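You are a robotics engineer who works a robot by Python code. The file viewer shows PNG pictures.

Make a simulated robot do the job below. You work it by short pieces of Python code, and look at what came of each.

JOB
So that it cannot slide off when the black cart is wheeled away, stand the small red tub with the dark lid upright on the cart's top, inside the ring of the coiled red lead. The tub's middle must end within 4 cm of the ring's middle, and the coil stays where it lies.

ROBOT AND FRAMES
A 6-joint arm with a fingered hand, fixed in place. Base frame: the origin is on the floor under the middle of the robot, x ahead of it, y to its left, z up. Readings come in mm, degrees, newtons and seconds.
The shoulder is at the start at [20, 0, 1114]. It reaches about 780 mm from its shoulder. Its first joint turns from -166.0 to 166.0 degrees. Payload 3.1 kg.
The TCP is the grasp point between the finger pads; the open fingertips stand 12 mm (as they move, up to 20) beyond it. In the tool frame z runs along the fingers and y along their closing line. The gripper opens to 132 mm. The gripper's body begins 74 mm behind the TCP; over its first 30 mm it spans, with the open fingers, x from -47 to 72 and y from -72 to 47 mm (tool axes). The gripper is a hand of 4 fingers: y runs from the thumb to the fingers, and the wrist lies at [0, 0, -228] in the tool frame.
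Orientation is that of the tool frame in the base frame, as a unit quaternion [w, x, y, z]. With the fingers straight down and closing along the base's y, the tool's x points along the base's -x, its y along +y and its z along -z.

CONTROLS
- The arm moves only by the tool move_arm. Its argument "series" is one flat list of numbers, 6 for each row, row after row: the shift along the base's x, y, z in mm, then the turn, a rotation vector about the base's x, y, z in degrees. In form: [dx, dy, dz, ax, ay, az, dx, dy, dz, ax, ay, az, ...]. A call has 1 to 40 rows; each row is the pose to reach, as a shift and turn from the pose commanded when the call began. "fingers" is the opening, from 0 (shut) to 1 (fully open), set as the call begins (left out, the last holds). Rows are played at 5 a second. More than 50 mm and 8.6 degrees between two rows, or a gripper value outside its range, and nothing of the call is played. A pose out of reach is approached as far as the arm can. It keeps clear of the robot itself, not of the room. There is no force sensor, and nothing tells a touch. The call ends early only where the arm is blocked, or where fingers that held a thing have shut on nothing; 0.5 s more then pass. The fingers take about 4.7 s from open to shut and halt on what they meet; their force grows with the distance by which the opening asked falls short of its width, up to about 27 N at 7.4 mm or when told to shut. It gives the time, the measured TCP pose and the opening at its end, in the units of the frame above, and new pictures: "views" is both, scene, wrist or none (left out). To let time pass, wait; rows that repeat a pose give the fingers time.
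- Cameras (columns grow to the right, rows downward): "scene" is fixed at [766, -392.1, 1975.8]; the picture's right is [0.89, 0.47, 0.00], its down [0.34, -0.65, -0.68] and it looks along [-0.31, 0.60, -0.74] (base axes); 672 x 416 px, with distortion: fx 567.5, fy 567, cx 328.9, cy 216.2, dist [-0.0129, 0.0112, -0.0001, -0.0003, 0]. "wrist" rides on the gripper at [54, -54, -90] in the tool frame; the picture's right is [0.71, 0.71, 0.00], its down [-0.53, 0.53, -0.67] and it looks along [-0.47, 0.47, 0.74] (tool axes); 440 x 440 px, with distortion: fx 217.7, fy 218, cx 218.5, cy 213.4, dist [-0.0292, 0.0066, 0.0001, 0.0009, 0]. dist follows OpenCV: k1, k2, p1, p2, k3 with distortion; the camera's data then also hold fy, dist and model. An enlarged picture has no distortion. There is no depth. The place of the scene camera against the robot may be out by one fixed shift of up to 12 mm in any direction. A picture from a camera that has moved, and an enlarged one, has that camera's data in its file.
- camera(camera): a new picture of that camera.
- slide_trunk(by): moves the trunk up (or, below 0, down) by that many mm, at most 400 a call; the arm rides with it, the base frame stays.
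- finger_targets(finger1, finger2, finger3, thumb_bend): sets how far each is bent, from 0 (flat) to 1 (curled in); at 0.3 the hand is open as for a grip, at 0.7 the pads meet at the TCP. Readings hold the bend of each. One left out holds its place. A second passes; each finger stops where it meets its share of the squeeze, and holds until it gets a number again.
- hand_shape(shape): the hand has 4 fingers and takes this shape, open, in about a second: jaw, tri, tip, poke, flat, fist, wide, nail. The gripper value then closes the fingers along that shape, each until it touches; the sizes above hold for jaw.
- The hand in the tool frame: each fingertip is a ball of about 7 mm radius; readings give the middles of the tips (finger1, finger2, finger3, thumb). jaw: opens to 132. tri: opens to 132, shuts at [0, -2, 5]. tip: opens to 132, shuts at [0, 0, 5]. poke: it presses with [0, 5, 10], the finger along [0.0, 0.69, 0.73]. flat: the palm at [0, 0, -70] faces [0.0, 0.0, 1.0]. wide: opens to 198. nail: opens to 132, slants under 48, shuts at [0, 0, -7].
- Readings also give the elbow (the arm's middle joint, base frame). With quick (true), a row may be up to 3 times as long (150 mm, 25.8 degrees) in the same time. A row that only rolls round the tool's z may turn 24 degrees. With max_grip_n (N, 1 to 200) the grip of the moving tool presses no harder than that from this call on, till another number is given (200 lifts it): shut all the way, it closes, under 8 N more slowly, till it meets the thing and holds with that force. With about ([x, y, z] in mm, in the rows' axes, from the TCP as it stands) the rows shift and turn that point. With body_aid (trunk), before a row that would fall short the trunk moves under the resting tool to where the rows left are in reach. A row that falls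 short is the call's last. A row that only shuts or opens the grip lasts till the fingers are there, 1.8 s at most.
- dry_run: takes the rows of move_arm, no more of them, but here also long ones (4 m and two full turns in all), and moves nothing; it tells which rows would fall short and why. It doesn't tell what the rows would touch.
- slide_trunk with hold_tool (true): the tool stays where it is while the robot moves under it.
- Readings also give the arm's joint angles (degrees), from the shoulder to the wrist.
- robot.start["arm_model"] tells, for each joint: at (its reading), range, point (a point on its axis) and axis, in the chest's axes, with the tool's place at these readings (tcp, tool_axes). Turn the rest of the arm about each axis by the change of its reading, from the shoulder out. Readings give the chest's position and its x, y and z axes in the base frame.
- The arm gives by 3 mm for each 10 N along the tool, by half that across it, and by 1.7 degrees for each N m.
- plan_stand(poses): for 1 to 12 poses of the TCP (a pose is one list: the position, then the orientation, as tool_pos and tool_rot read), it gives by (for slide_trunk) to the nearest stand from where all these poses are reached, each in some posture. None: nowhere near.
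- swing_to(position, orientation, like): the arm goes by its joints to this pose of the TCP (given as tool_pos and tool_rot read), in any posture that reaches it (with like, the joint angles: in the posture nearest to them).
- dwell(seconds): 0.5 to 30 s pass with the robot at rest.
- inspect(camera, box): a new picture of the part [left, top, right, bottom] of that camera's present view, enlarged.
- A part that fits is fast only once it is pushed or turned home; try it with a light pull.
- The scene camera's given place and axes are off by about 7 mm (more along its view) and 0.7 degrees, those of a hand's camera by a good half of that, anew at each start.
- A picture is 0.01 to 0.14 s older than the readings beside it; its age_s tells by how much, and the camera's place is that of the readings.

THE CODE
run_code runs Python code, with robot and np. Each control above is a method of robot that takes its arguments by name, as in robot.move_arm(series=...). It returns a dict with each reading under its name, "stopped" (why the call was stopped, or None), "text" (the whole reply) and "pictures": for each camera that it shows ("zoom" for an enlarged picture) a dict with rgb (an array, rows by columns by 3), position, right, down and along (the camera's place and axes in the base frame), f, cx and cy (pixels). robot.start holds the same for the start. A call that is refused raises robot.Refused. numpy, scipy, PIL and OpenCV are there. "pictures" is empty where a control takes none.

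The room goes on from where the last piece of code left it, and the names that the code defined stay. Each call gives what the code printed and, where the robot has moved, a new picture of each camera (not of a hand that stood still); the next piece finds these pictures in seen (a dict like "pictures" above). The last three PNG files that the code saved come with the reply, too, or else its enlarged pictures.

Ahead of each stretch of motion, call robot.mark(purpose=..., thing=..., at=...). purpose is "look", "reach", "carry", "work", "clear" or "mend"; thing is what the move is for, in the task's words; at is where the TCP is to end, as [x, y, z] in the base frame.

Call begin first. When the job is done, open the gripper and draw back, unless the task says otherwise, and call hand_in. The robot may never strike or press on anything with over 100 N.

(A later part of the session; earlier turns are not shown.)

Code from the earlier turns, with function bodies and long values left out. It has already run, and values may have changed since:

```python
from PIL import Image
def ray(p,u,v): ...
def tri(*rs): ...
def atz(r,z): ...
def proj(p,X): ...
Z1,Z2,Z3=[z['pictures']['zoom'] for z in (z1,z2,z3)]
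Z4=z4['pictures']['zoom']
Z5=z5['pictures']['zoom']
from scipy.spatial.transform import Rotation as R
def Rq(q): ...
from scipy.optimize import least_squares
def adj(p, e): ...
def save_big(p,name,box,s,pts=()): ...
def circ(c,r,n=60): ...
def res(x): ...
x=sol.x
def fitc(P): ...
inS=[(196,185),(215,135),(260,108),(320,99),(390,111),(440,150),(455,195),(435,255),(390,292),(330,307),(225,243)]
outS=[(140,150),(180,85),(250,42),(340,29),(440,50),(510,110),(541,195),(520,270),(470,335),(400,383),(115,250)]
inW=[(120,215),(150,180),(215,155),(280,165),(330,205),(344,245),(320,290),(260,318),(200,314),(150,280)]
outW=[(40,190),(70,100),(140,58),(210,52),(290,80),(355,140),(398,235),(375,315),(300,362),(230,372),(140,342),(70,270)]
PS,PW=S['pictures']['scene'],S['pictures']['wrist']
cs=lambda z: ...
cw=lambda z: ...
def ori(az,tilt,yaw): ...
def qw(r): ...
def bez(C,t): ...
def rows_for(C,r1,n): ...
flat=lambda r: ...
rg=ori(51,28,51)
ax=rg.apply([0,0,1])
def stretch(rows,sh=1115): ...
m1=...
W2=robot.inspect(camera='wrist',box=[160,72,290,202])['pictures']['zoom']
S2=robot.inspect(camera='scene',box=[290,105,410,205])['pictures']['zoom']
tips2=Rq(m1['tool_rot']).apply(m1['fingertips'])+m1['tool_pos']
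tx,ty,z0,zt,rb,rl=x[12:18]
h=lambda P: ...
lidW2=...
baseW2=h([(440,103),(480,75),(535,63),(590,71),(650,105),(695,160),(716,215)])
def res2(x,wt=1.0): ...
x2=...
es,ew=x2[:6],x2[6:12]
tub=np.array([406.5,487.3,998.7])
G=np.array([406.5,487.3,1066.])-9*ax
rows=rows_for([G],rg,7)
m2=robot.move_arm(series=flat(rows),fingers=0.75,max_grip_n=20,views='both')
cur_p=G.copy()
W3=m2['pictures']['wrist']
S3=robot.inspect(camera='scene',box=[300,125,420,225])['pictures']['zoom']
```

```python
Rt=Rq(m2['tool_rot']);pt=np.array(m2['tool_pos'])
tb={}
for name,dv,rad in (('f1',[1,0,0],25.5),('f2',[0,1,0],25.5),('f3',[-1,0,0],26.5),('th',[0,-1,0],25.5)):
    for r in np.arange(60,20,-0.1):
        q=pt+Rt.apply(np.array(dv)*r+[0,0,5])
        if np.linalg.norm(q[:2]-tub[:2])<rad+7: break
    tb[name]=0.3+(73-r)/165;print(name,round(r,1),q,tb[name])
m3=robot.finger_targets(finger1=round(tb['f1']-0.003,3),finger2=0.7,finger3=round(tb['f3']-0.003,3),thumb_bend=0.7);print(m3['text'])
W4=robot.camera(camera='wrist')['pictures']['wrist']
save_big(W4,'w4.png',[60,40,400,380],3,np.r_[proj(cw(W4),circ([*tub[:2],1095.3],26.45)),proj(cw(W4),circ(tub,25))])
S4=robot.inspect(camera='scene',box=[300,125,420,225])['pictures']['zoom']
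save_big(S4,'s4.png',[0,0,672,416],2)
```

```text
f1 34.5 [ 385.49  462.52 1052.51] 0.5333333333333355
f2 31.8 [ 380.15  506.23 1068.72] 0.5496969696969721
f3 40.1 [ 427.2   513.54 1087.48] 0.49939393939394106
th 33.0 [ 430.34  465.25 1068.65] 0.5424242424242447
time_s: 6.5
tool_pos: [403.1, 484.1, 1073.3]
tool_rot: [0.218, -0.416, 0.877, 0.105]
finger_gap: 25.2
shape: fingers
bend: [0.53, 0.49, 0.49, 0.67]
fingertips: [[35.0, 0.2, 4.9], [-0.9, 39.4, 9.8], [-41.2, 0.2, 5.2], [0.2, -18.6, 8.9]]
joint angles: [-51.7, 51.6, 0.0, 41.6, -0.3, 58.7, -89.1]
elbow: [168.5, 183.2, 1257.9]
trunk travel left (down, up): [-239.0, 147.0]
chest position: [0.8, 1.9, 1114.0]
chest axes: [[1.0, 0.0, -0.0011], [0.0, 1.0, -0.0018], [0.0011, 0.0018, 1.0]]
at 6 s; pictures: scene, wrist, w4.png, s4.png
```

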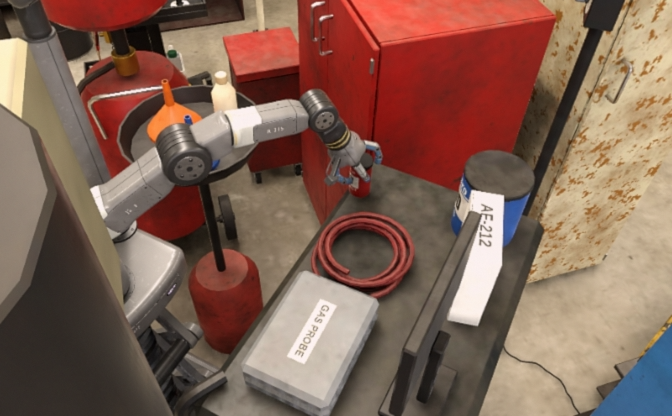

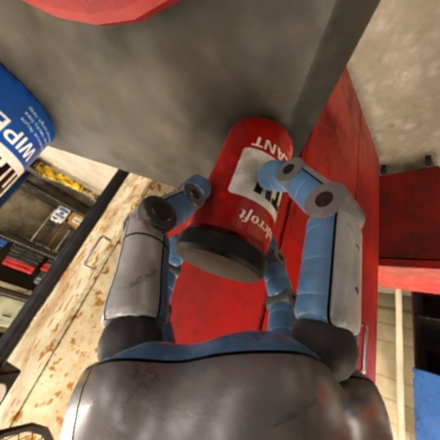

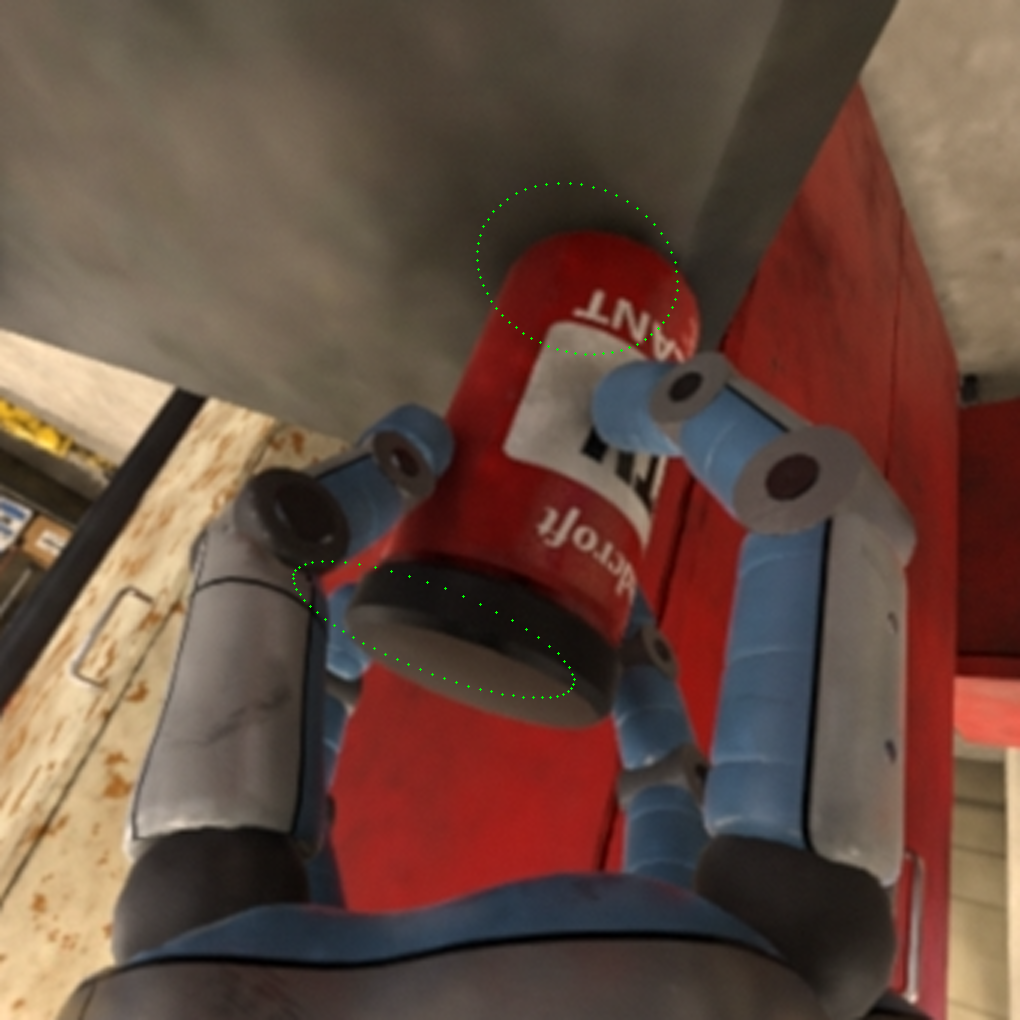

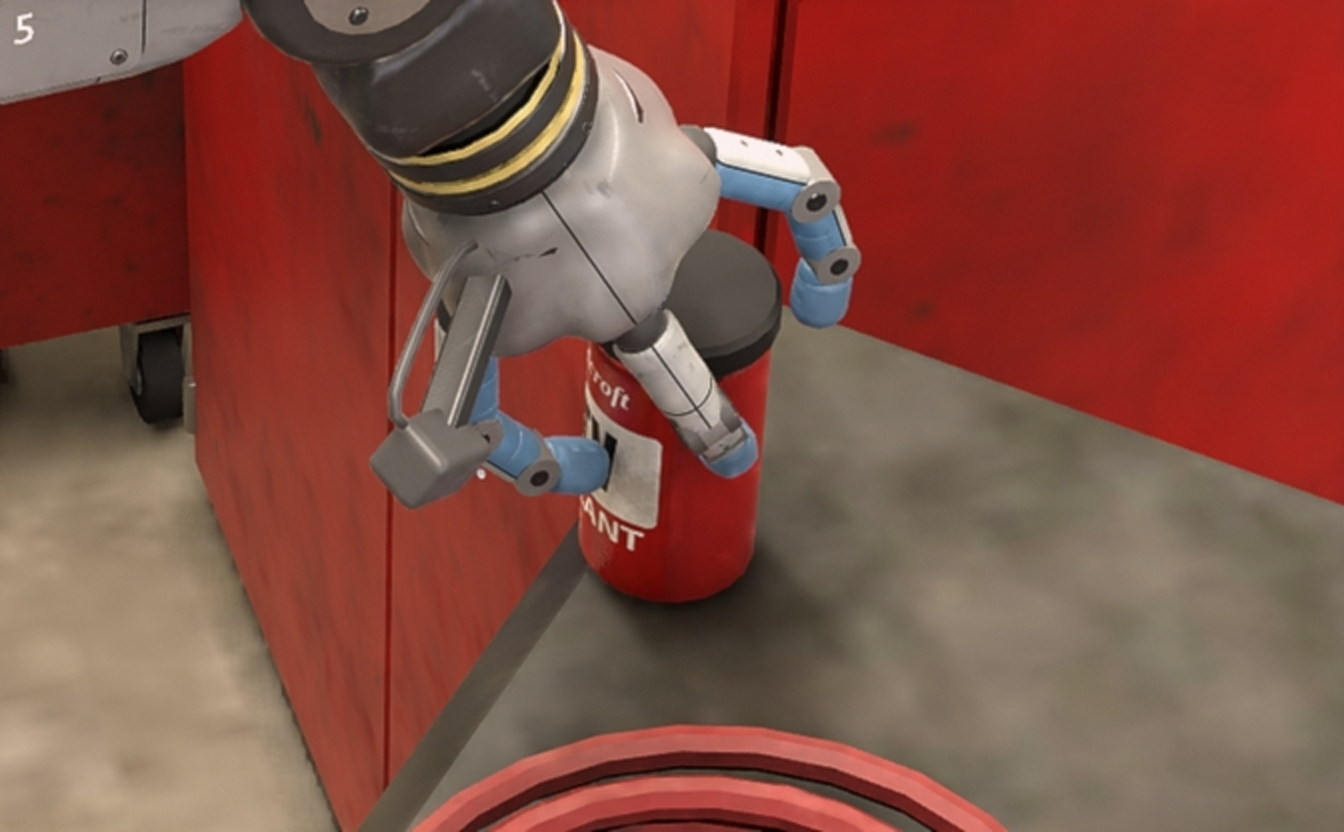

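```python
W5=robot.inspect(camera='wrist',box=[145,110,325,290])['pictures']['zoom']
S5=robot.inspect(camera='scene',box=[330,140,400,205])['pictures']['zoom']
t2=tub+Rt.apply([0,11,0])
save_big(W5,'w5.png',[0,0,440,440],2,np.r_[proj(cw(W5),circ([*t2[:2],1095.3],26.45)),proj(cw(W5),circ(t2,25))])
save_big(S5,'s5.png',[0,0,672,416],2,np.r_[proj(cs(S5),circ([*t2[:2],1095.3],26.45)),proj(cs(S5),circ(t2,25))])
print(robot.camera(camera='wrist')['text'])
```

```text
taken
at 6 s; pictures: w5.png, s5.png
```

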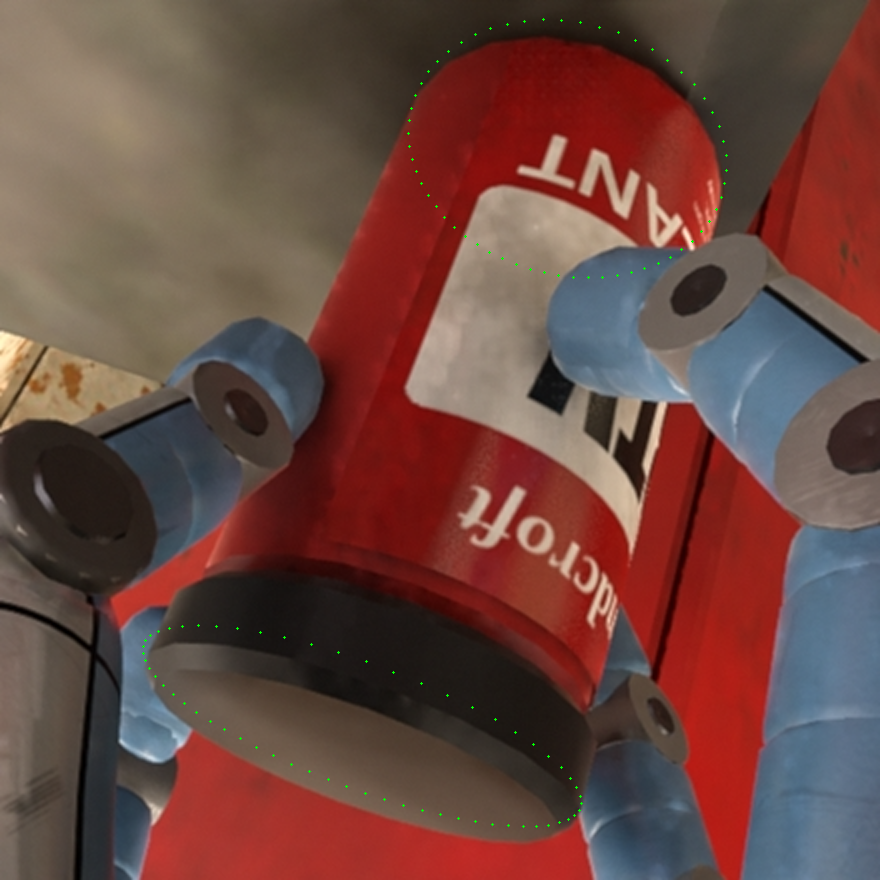

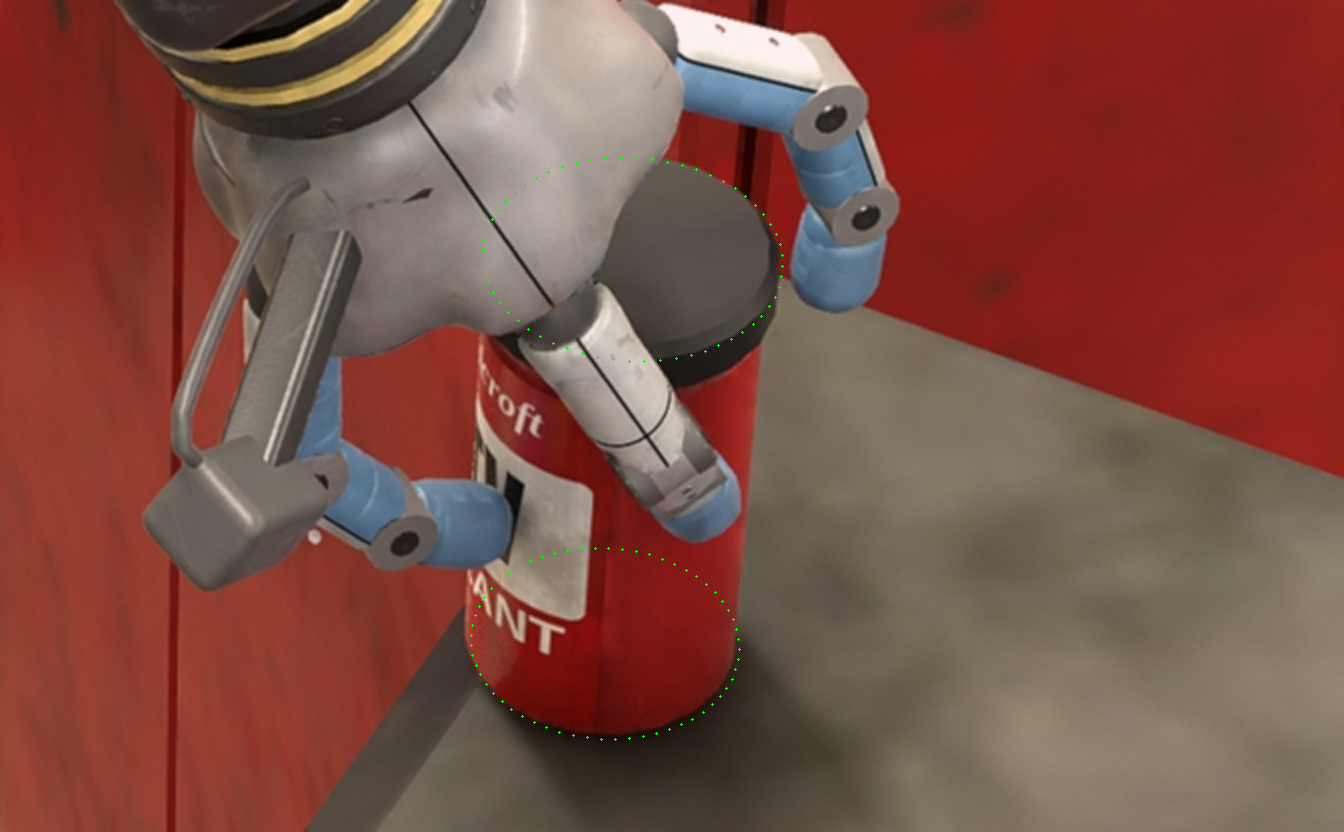

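```python
for zz in (1014,1019,1024):
    print(zz,[fitc([atz(ray(adj(z,e),*uv),zz) for uv in P_]) for z,e,P_ in ((Z5,es,inS),(Z4,ew,inW),(Z5,es,outS),(Z4,ew,outW))])
ring=np.mean([fitc([atz(ray(adj(z,e),*uv),1019) for uv in P_])[0] for z,e,P_ in ((Z5,es,inS),(Z4,ew,inW),(Z5,es,outS),(Z4,ew,outW))],axis=0)
turn=R.from_euler('z',-17,degrees=True);rp=turn*rg
Pl=np.r_[ring,tub[2]]+turn.apply(G-t2)
print('ring',ring,'place',Pl)
over=Pl+[0,0,50]
rows=rows_for([G+[-12,-18,95],Pl+[-8,12,120],over],rp,16)
print(stretch(rows))
for r in rows:
    b=cur_p+r[:3]+R.from_rotvec(np.radians(r[3:])).apply(t2-G)
    print(b,round(np.linalg.norm(b[:2]-ring)))
d=robot.dry_run(series=flat(rows));print(d['text'])
if 'every row is in reach' in d['text'] and stretch(rows).max()<546:
    robot.mark(purpose='carry',thing='small red tub with the dark lid',at=flat(Pl))
    m4=robot.move_arm(series=flat(rows),views='both');print(m4['text'])
    cur_p=over.copy();cur_r=rp
    R3=Rq(m3['tool_rot']);p3=np.array(m3['tool_pos'])
    def carried(m,P_): return Rq(m['tool_rot']).apply(R3.inv().apply(P_-p3))+m['tool_pos']
    model=np.r_[circ([*t2[:2],1095.3],26.45),circ(t2,25)]
    W6=robot.inspect(camera='wrist',box=[145,110,325,290])['pictures']['zoom']
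    S6=robot.inspect(camera='scene',box=[295,170,435,300])['pictures']['zoom']
    save_big(W6,'w6.png',[0,0,440,440],2,proj(cw(W6),carried(m4,model)))
    save_big(S6,'s6.png',[0,0,672,416],2,np.r_[proj(cs(S6),carried(m4,model)),proj(cs(S6),circ([*ring,tub[2]],25,20))])
```

```text
1014 [(array([489.5 , 317.15]), np.float64(66.54777953302862)), (array([492.17, 319.44]), np.float64(65.68744331935501)), (array([491.36, 319.5 ]), np.float64(110.87889217793634)), (array([495.87, 314.59]), np.float64(113.80762570549967))]
1019 [(array([490.95, 313.45]), np.float64(66.19700760058889)), (array([489.1 , 317.19]), np.float64(64.61633266525726)), (array([492.8 , 315.78]), np.float64(110.29445189234092)), (array([492.74, 312.43]), np.float64(111.95185915027325))]
1024 [(array([492.41, 309.75]), np.float64(65.84623566814939)), (array([486.03, 314.95]), np.float64(63.54522201116338)), (array([494.24, 312.07]), np.float64(109.71001160674368)), (array([489.61, 310.26]), np.float64(110.09609259504387))]
ring [491.4  314.71] place [ 494.01  303.21 1073.94]
[535.6  536.24 536.59 536.39 535.5  533.92 531.76 529.15 526.22 522.98 519.43 515.59 511.59 507.71 504.32 501.82]
[ 397.28  492.4  1006.85] 201
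[ 397.18  488.56 1018.05] 198
[ 398.49  481.94 1031.15] 191
[ 401.84  471.95 1044.92] 181
[ 407.59  458.45 1058.2 ] 166
[ 415.7   441.76 1069.94] 148
[ 425.78  422.67 1079.27] 126
[ 437.14  402.36 1085.58] 103
[ 448.91  382.15 1088.52] 80
[ 460.19  363.41 1088.06] 58
[ 470.17  347.24 1084.48] 39
[ 478.28  334.41 1078.39] 24
[ 484.26  325.16 1070.63] 13
[ 488.18  319.28 1062.3 ] 6
[ 490.38  316.09 1054.58] 2
[ 491.4   314.71 1048.7 ] 0
every row is in reach
fingertips at the last pose, as now bent (base frame): [[470.0, 287.0, 1103.0], [475.0, 339.0, 1115.0], [526.0, 325.0, 1139.0], [507.0, 290.0, 1116.0]]
time_s: 10.1
tool_pos: [492.4, 302.0, 1122.2]
tool_rot: [0.23, -0.286, 0.928, 0.07]
finger_gap: 20.6
shape: fingers
bend: [0.53, 0.41, 0.49, 0.71]
fingertips: [[35.0, 0.2, 4.9], [0.7, 51.6, 9.9], [-41.2, 0.2, 5.2], [-0.6, -5.3, 4.0]]
joint angles: [-32.3, 33.9, 0.0, 62.5, 1.0, 55.6, -92.2]
elbow: [171.6, 93.0, 1322.6]
joints allow a turn about the tool's z of: [260.0, -80.0]
trunk travel left (down, up): [-239.0, 147.0]
chest position: [0.5, 0.9, 1113.7]
chest axes: [[1.0, 0.0, -0.0013], [0.0, 1.0, -0.0015], [0.0013, 0.0015, 1.0]]
at 10 s; pictures: scene, wrist, w6.png, s6.png
```

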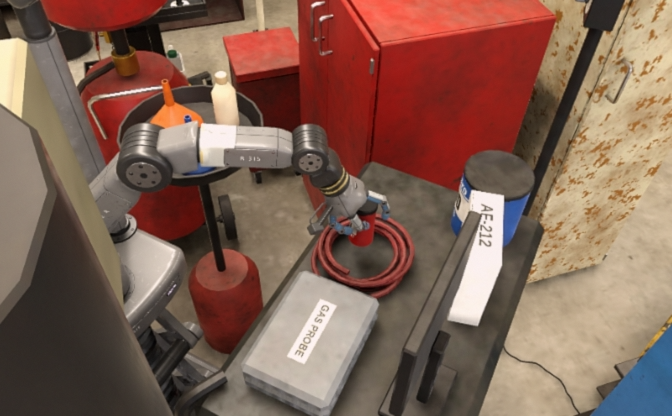

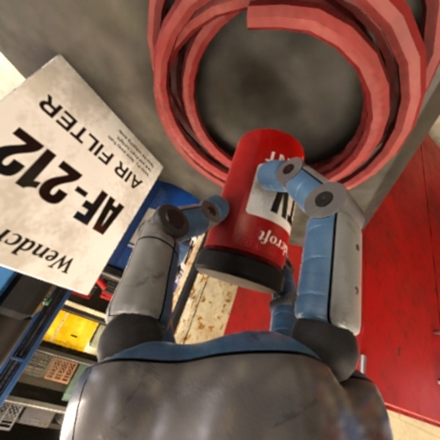

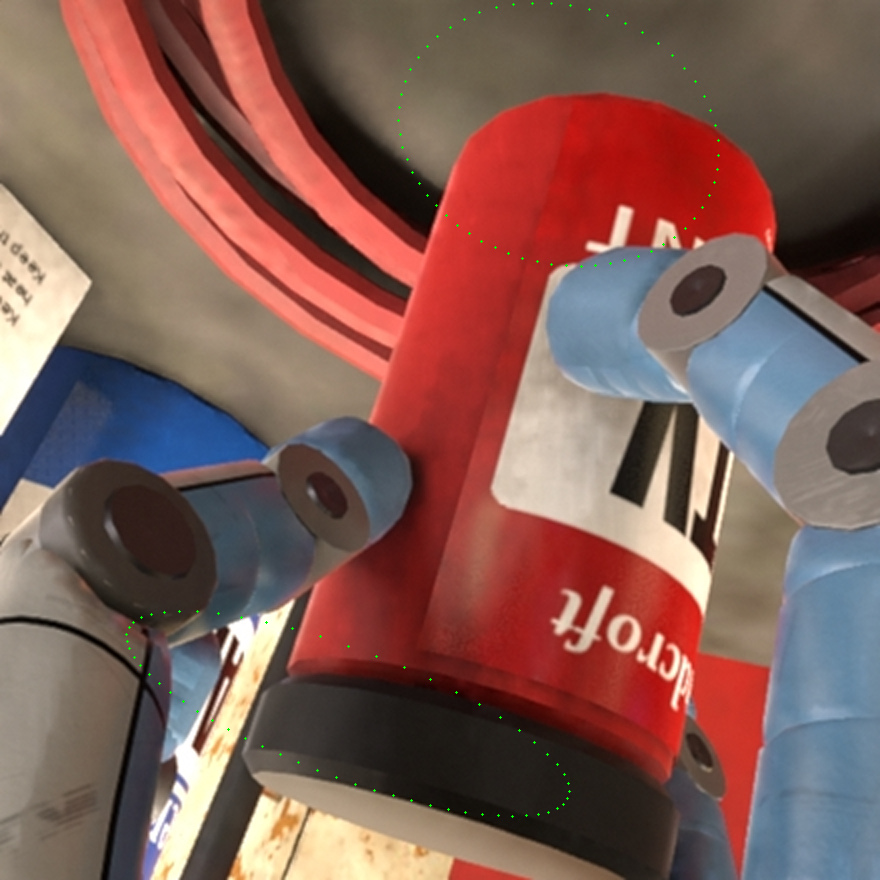

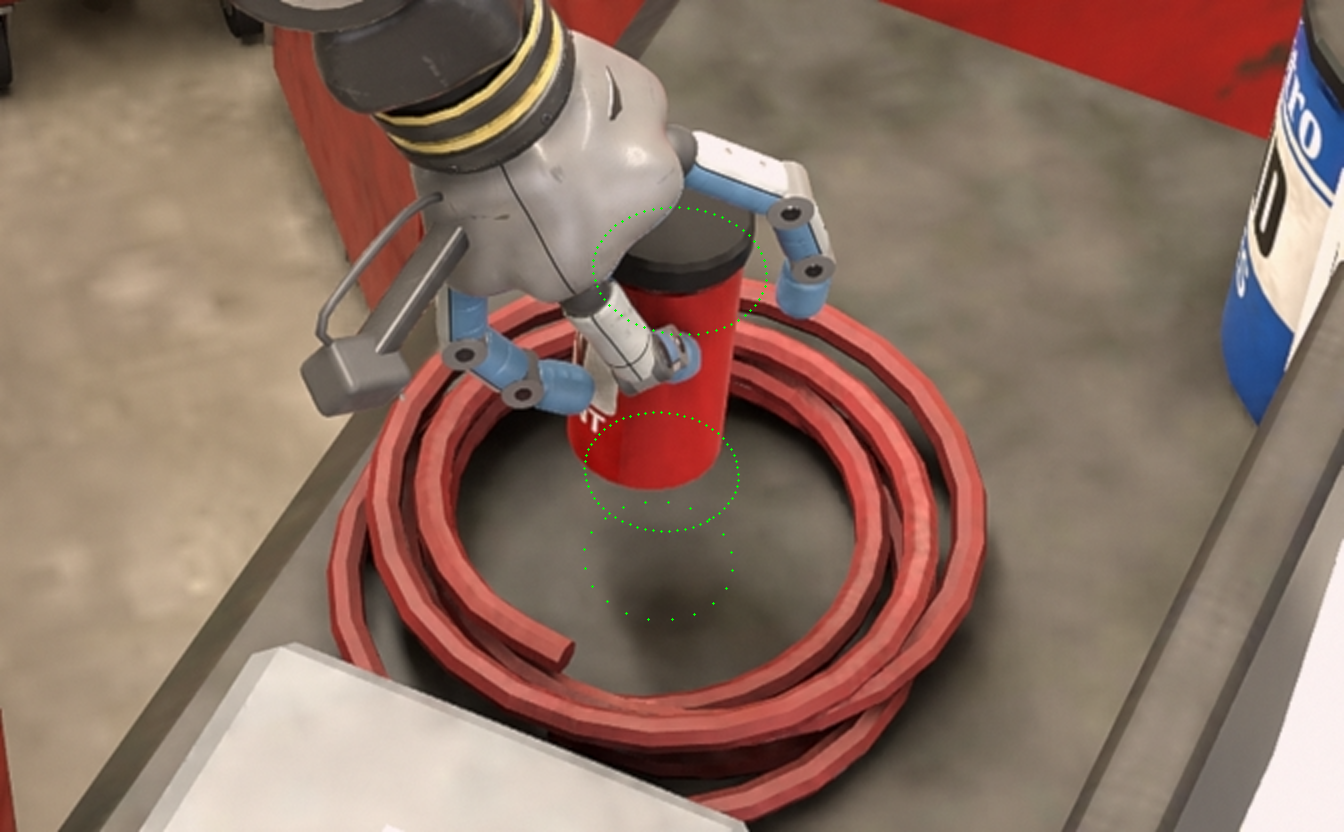

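```python
W7=robot.inspect(camera='wrist',box=[160,118,340,298])['pictures']['zoom']
S7=robot.inspect(camera='scene',box=[335,195,395,252])['pictures']['zoom']
def cres(c,uvs,C,a,rad):
    out=[]
    for uv in uvs:
        o,d=ray(c,*uv)
        u=np.cross(a,[1,0,0]);u/=np.linalg.norm(u);v=np.cross(a,u)
        t=np.linspace(0,2*np.pi,1440);Q=C+rad*(np.outer(np.cos(t),u)+np.outer(np.sin(t),v))
        dist=np.linalg.norm(np.cross(Q-o,d),axis=1).min()
        X=o+d*((C-o)@a)/(d@a)
        out.append(dist*np.sign(np.linalg.norm(X-C)-rad))
    return out
def sres(c,uvs,C,a,rad):
    out=[]
    for uv in uvs:
        o,d=ray(c,*uv);n=np.cross(d,a);out.append(abs((C-o)@n)/np.linalg.norm(n)-rad)
    return out
up=np.array([0,0,1.])
print('body radius at rest',sres(cw(W2),h([(390,185),(320,310),(240,460),(700,310),(640,470),(590,600)]),tub,up,0))
def fit(y):
    C=y[:3];a=np.array([y[3],y[4],1.]);a/=np.linalg.norm(a)
    r=cres(cw(W6),h([(470,137),(505,110),(550,97),(600,93),(660,103),(710,125),(750,160),(772,205)]),C,a,y[5]-0.4)
    r+=sres(cw(W6),h([(455,165),(430,235),(400,330),(372,415),(300,635),(730,465),(712,580),(693,680),(680,745)]),C,a,y[5])
    r+=cres(cw(W6),h([(246,755),(300,758),(380,770),(480,800),(580,835)]),C+a*96.6,a,26.45)
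    r+=cres(cs(S6),h([(570,445),(590,472),(620,485),(650,488),(690,480),(715,458)]),C,a,y[5]-0.4)
    r+=cres(cs(S6),h([(625,255),(660,265),(700,263),(735,248),(755,220)]),C+a*96.6,a,26.45)
    r+=sres(cs(S6),h([(742,290),(733,360),(724,425)]),C,a,y[5])
    return np.array(r)
s3=least_squares(fit,[484,324,1052,0,0,25.],diff_step=1e-4,x_scale=[1,1,1,.01,.01,1]);print(s3.x,np.degrees(s3.x[3:5]),s3.fun)
C=s3.x[:3];a=np.r_[s3.x[3:5],1];a/=np.linalg.norm(a)
Ra=R.align_vectors([a],[up])[0]
mod=Ra.apply(np.r_[circ([0,0,96.6],26.45),circ([0,0,0],s3.x[5]-.4)])+C
save_big(W7,'w7.png',[0,0,440,440],2,proj(cw(W7),mod))
save_big(S7,'s7.png',[0,0,672,416],2,proj(cs(S7),mod))
W8=m4['pictures']['wrist']
print('coil end',tri(ray(cw(W8),248,16),ray(cw(Z4),124,187),ray(cs(S6),284,327)))
save_big(W8,'w8.png',[0,0,440,440],2,np.r_[proj(cw(W8),circ([*ring,1019],65)),proj(cw(W8),circ([*ring,1019],111))])
```

```text
body radius at rest [np.float64(24.605478597631873), np.float64(24.59049707847381), np.float64(24.14330787229716), np.float64(25.380127399709004), np.float64(25.437227208157097), np.float64(25.322472629137142)]
[ 481.06  320.31 1051.91   -0.03    0.11   24.81] [-1.44  6.46] [ 0.2   0.01 -0.4  -0.44 -0.5  -0.5  -0.49 -0.04 -0.11  0.23  0.13  0.19  0.28 -0.25  0.01 -0.16 -0.34  0.71  0.31  0.69  0.41  0.28  1.03  1.03
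  0.35 -0.23 -0.33 -0.38 -0.23 -0.28 -0.69 -0.93 -0.21  0.2   0.18 -0.04]
coil end (array([ 492.9,  242. , 1034. ]), [0.3, 0.3, 0.5])
at 10 s; pictures: w7.png, s7.png, w8.png
```

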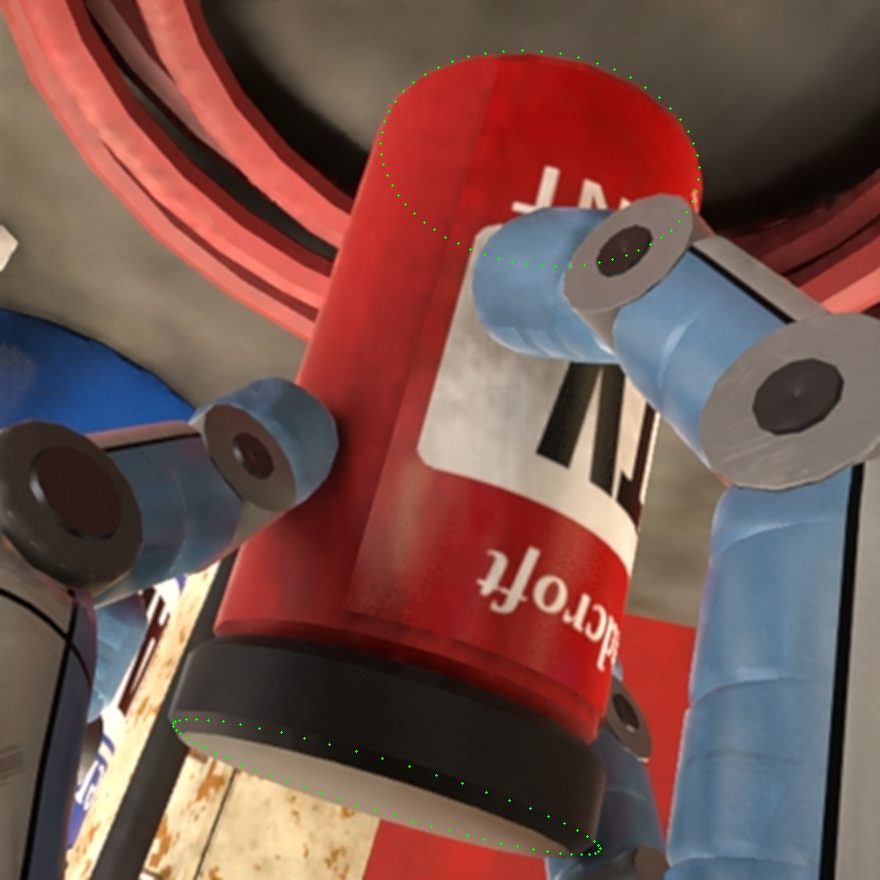

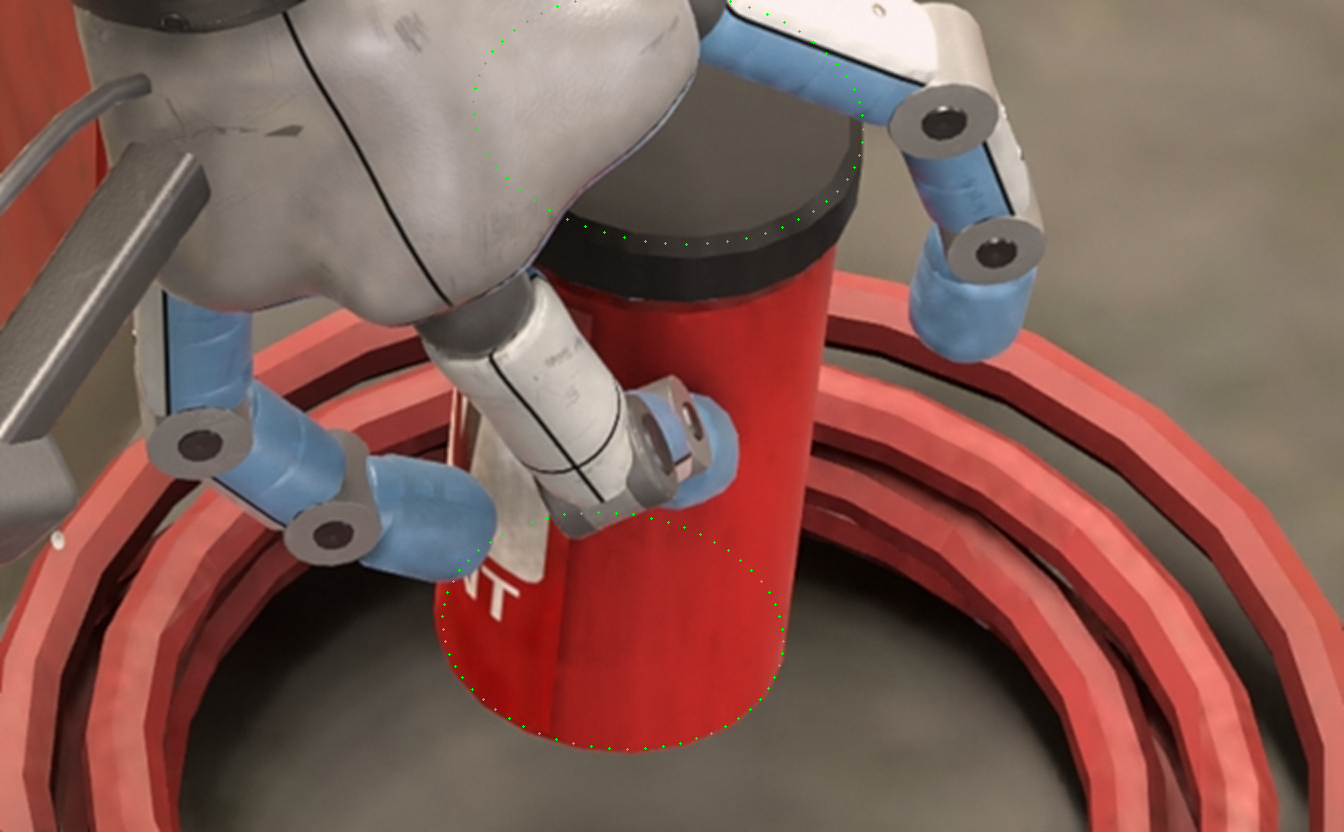

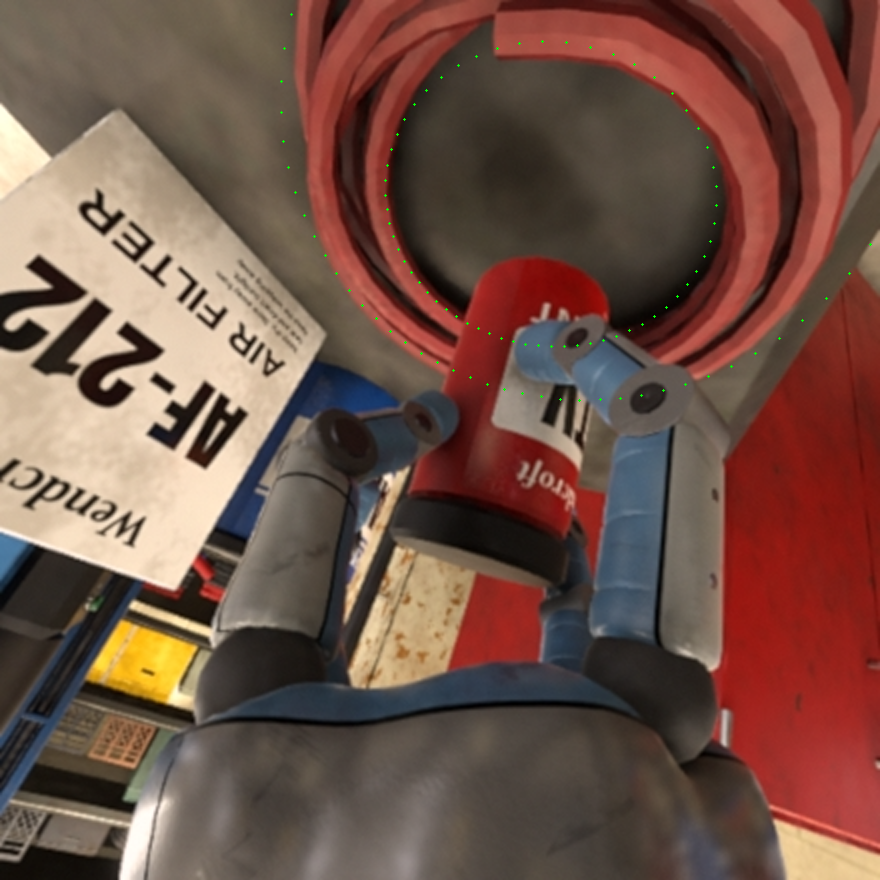

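```python
fix=Ra.inv()
p4=np.array(m4['tool_pos']);R4=Rq(m4['tool_rot'])
Pl=np.r_[ring,998.3]+fix.apply(p4-C)
Rf=fix*R4
print(Pl,'tips',Rf.apply(m4['fingertips'])+Pl,'cam',Rf.apply([54,-54,-90])+Pl,'knuckle',Rf.apply([65,0,-25])+Pl)
goal=cur_p+(Pl-p4)
rows=rows_for([goal+[0,0,25],goal],fix*cur_r,8)
# finish the levelling before the touch
rv=np.degrees(fix.as_rotvec())
rows[:,3:]=np.outer(np.minimum(1,np.linalg.norm(rows[:,3:],axis=1)/np.linalg.norm(rv)/0.85),rv)
d=robot.dry_run(series=flat(rows));print(d['text'])
if 'every row is in reach' in d['text'] and (Rf.apply([54,-54,-90])+Pl)[2]>1105:
    robot.mark(purpose='carry',thing='small red tub with the dark lid',at=flat(Pl))
    m5=robot.move_arm(series=flat(rows),views='both');print(m5['text'])
    cur_p=goal.copy();cur_r=fix*cur_r
    want=np.r_[circ([*ring,1095.3],26.45),circ([*ring,998.7],24.5)]
    W9=robot.inspect(camera='wrist',box=[160,118,340,298])['pictures']['zoom']
    S9=robot.inspect(camera='scene',box=[330,210,400,275])['pictures']['zoom']
    save_big(W9,'w9.png',[0,0,440,440],2,proj(cw(W9),want))
    save_big(S9,'s9.png',[0,0,672,416],2,proj(cs(S9),want))
```

```text
[ 504.46  288.67 1065.79] tips [[ 480.13  275.06 1044.07]
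 [ 478.59  334.27 1062.35]
 [ 536.85  308.99 1081.99]
 [ 509.34  286.02 1062.1 ]] cam [ 461.83  188.04 1110.38] knuckle [ 447.05  250.84 1054.7 ]
every row is in reach
fingertips at the last pose, as now bent (base frame): [[481.0, 276.0, 1045.0], [480.0, 336.0, 1064.0], [538.0, 310.0, 1084.0], [510.0, 287.0, 1063.0]]
time_s: 12.0
tool_pos: [503.4, 290.0, 1067.9]
tool_rot: [0.235, -0.271, 0.925, 0.127]
finger_gap: 20.6
shape: fingers
bend: [0.53, 0.41, 0.49, 0.71]
fingertips: [[35.0, 0.2, 4.9], [0.0, 53.0, 9.4], [-41.2, 0.2, 5.2], [-0.4, -3.7, 4.0]]
joint angles: [-27.2, 34.5, 0.0, 74.7, 13.4, 41.8, -103.1]
elbow: [183.3, 87.7, 1323.2]
joints allow a turn about the tool's z of: [270.0, -70.0]
trunk travel left (down, up): [-239.0, 147.0]
chest position: [0.2, 0.6, 1113.7]
chest axes: [[1.0, 0.0, -0.0009], [0.0, 1.0, -0.0012], [0.0009, 0.0012, 1.0]]
at 12 s; pictures: scene, wrist, w9.png, s9.png
```

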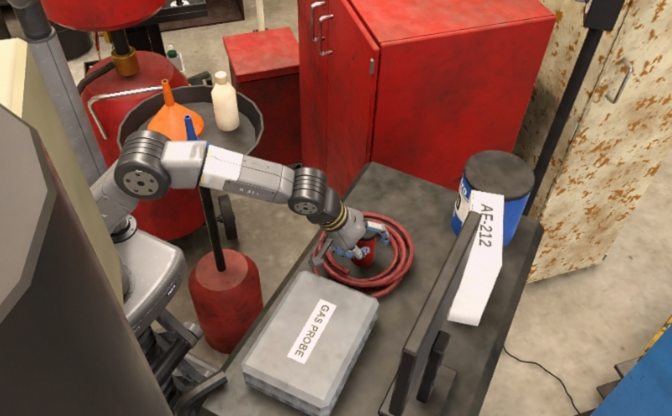

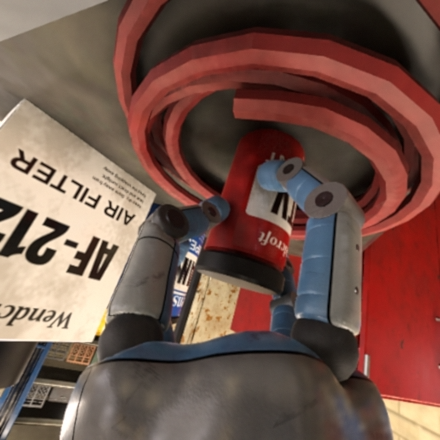

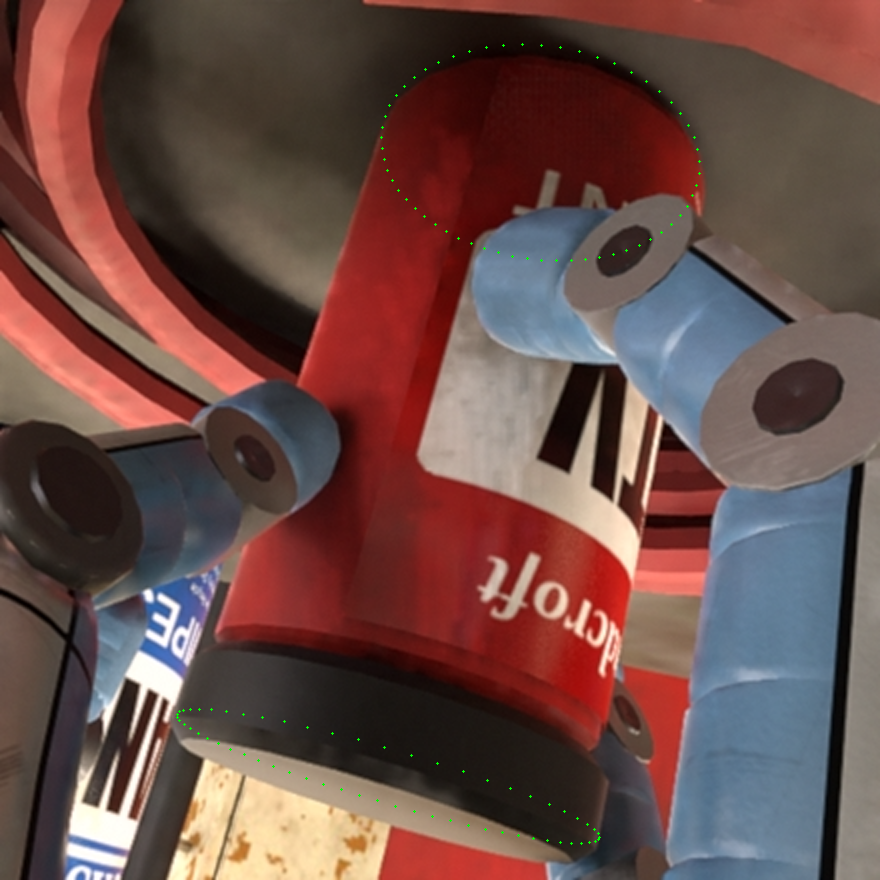

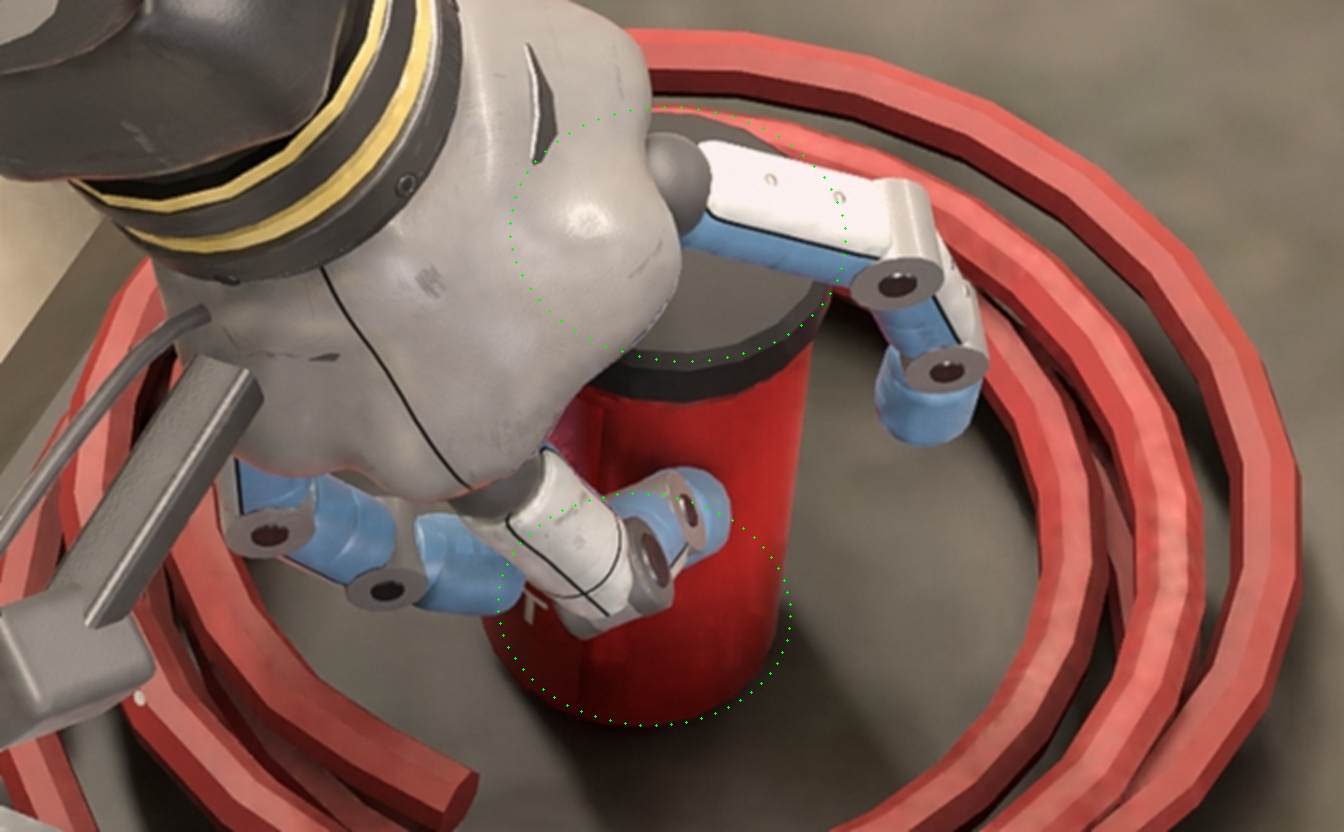

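```python
p5=np.array(m5['tool_pos']);end=p5+[-75,-55,145]
robot.mark(purpose='clear',thing='small red tub with the dark lid',at=flat(end))
m6=robot.finger_targets(finger2=0.3,finger3=0.4,thumb_bend=0.55);print(m6['text'])
W10=robot.inspect(camera='wrist',box=[160,118,340,298])['pictures']['zoom']
S10=robot.inspect(camera='scene',box=[330,210,400,275])['pictures']['zoom']
save_big(W10,'w10.png',[0,0,440,440],2,proj(cw(W10),want))
save_big(S10,'s10.png',[0,0,672,416],2,proj(cs(S10),want))
T=Rq(m6['tool_rot']).apply(m6['fingertips'])+m6['tool_pos'];print(T,np.linalg.norm(T[:,:2]-ring,axis=1))
```

```text
time_s: 13.1
tool_pos: [504.4, 289.4, 1065.9]
tool_rot: [0.234, -0.27, 0.925, 0.126]
finger_gap: 31.4
shape: fingers
bend: [0.53, 0.31, 0.4, 0.55]
fingertips: [[35.0, 0.2, 4.9], [0.4, 70.8, 6.9], [-55.9, -0.2, 6.2], [0.0, -30.2, 5.0]]
joint angles: [-27.2, 34.6, 0.0, 74.5, 13.4, 41.9, -103.1]
elbow: [183.5, 82.9, 1320.2]
trunk travel left (down, up): [-239.0, 147.0]
chest position: [0.5, 0.8, 1113.7]
chest axes: [[1.0, 0.0, -0.0012], [0.0, 1.0, -0.0013], [0.0012, 0.0013, 1.0]]
[[ 480.02  275.9  1044.17]
 [ 467.05  349.92 1067.34]
 [ 548.39  316.11 1088.58]
 [ 523.11  266.37 1058.38]] [40.45 42.81 57.01 57.82]
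at 13 s; pictures: scene, wrist, w10.png, s10.png
```

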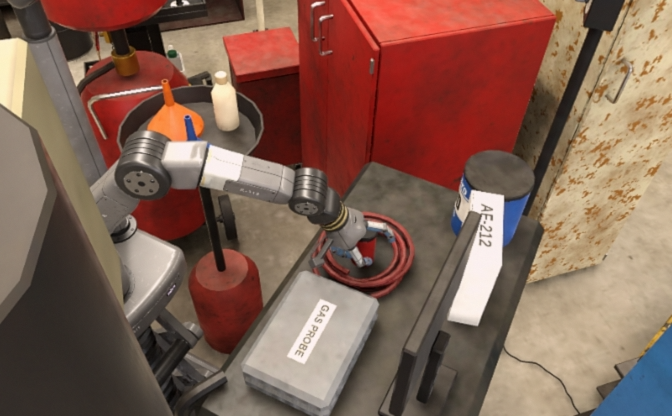

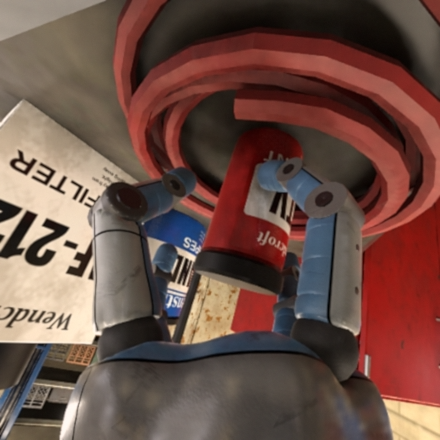

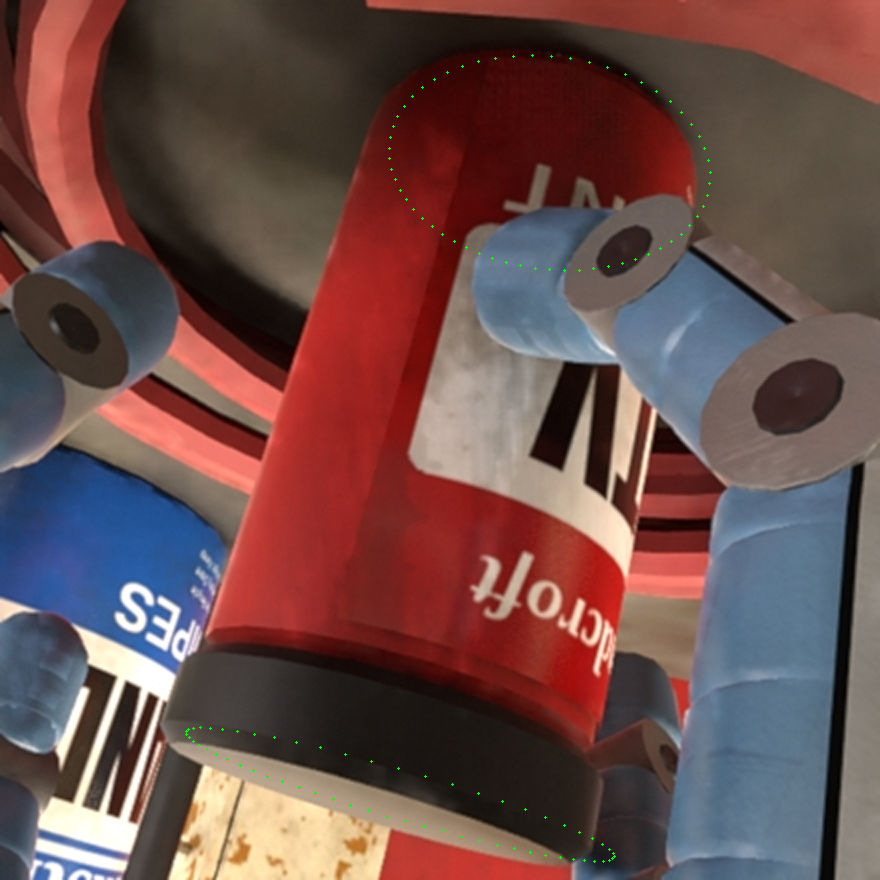

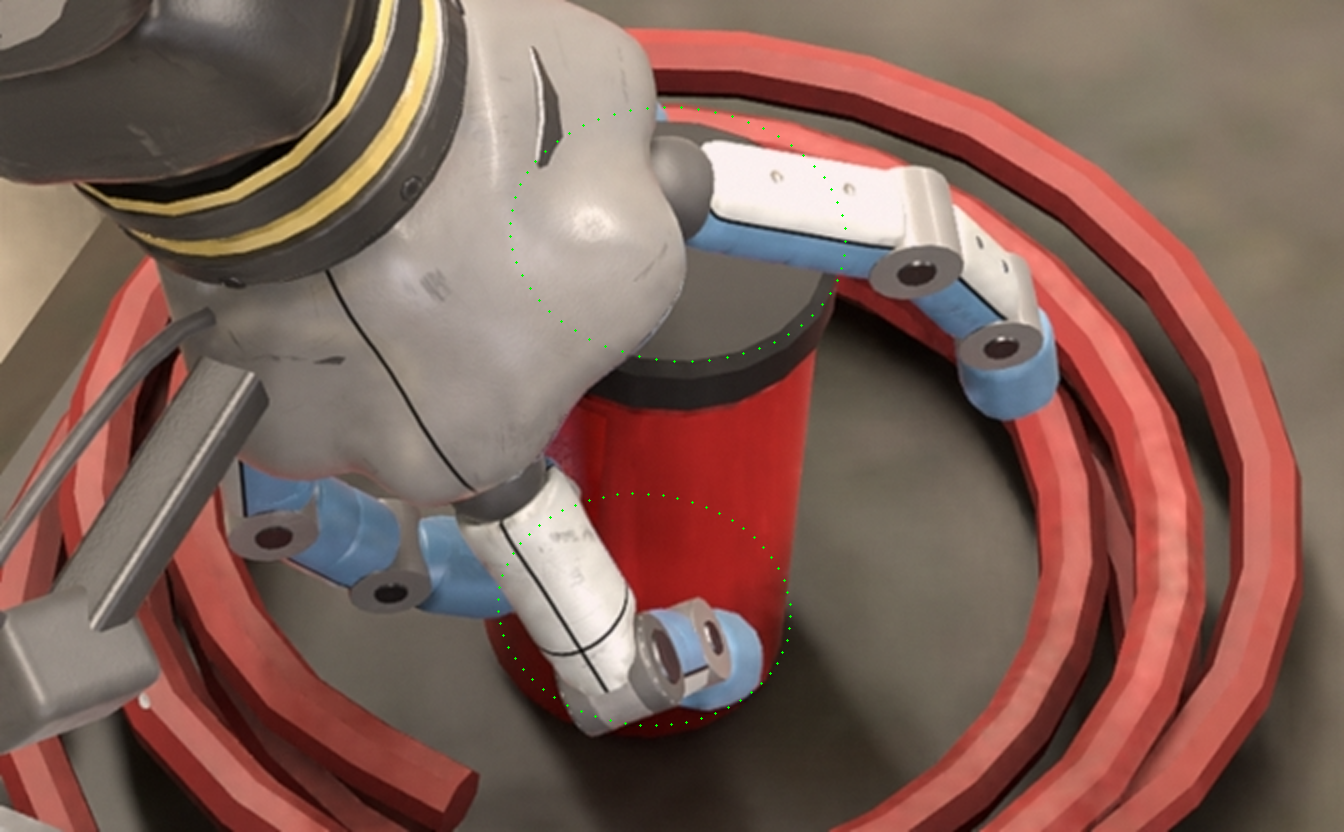

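```python
r1=np.array([[*(np.array([-24,-18,62])*s),0,0,0] for s in (0.15,0.4,0.7,1.0)])
r2=np.array([[*(np.array([-51,-37,83])*s),0,0,0] for s in (0.15,0.32,0.5,0.66,0.8,0.9,0.97,1.0)])
d=robot.dry_run(series=flat(np.r_[r1,r2+r1[-1]]));print(d['text'])
if 'every row is in reach' in d['text']:
    m7=robot.move_arm(series=flat(r1))
    if not m7['stopped']:
        m8=robot.move_arm(series=flat(r2),fingers=1.0,views='both');print(m8['text'])
    else: print(m7['text'])
F1=robot.inspect(camera='scene',box=[300,205,430,305])['pictures']['zoom']
save_big(F1,'f1.png',[0,0,672,416],2,np.r_[proj(cs(F1),want),np.array(inS+outS,float)])
F2=robot.camera(camera='scene')['pictures']['scene']
Image.fromarray(np.clip(np.abs(F2['rgb'].astype(int)-PS['rgb'])*3,0,255).astype(np.uint8)).resize((1344,832)).save('diff.png')
F3=robot.camera(camera='wrist')['pictures']['wrist']
save_big(F3,'f3.png',[0,0,440,440],2,np.r_[proj(cw(F3),want),proj(cw(F3),circ([*ring,1019],65))])
```

```text
every row is in reach
fingertips at the last pose, as now bent (base frame): [[406.0, 221.0, 1190.0], [393.0, 296.0, 1214.0], [474.0, 262.0, 1235.0], [449.0, 212.0, 1205.0]]
time_s: 16.4
tool_pos: [429.6, 234.4, 1212.2]
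tool_rot: [0.234, -0.269, 0.926, 0.126]
finger_gap: 132.2
shape: jaw
bend: [0.3, 0.29, 0.3, 0.3]
fingertips: [[72.1, -0.1, 4.9], [0.2, 72.2, 5.1], [-72.9, 0.1, 4.9], [-0.1, -71.9, 5.7]]
joint angles: [-24.8, 11.7, 0.0, 78.5, 11.6, 60.9, -100.8]
elbow: [102.0, 37.2, 1376.2]
joints allow a turn about the tool's z of: [270.0, -70.0]
trunk travel left (down, up): [-239.0, 147.0]
chest position: [0.0, 0.5, 1113.7]
chest axes: [[1.0, 0.0, -0.0008], [0.0, 1.0, -0.001], [0.0008, 0.001, 1.0]]
at 16 s; pictures: scene, wrist, f1.png, diff.png, f3.png
```

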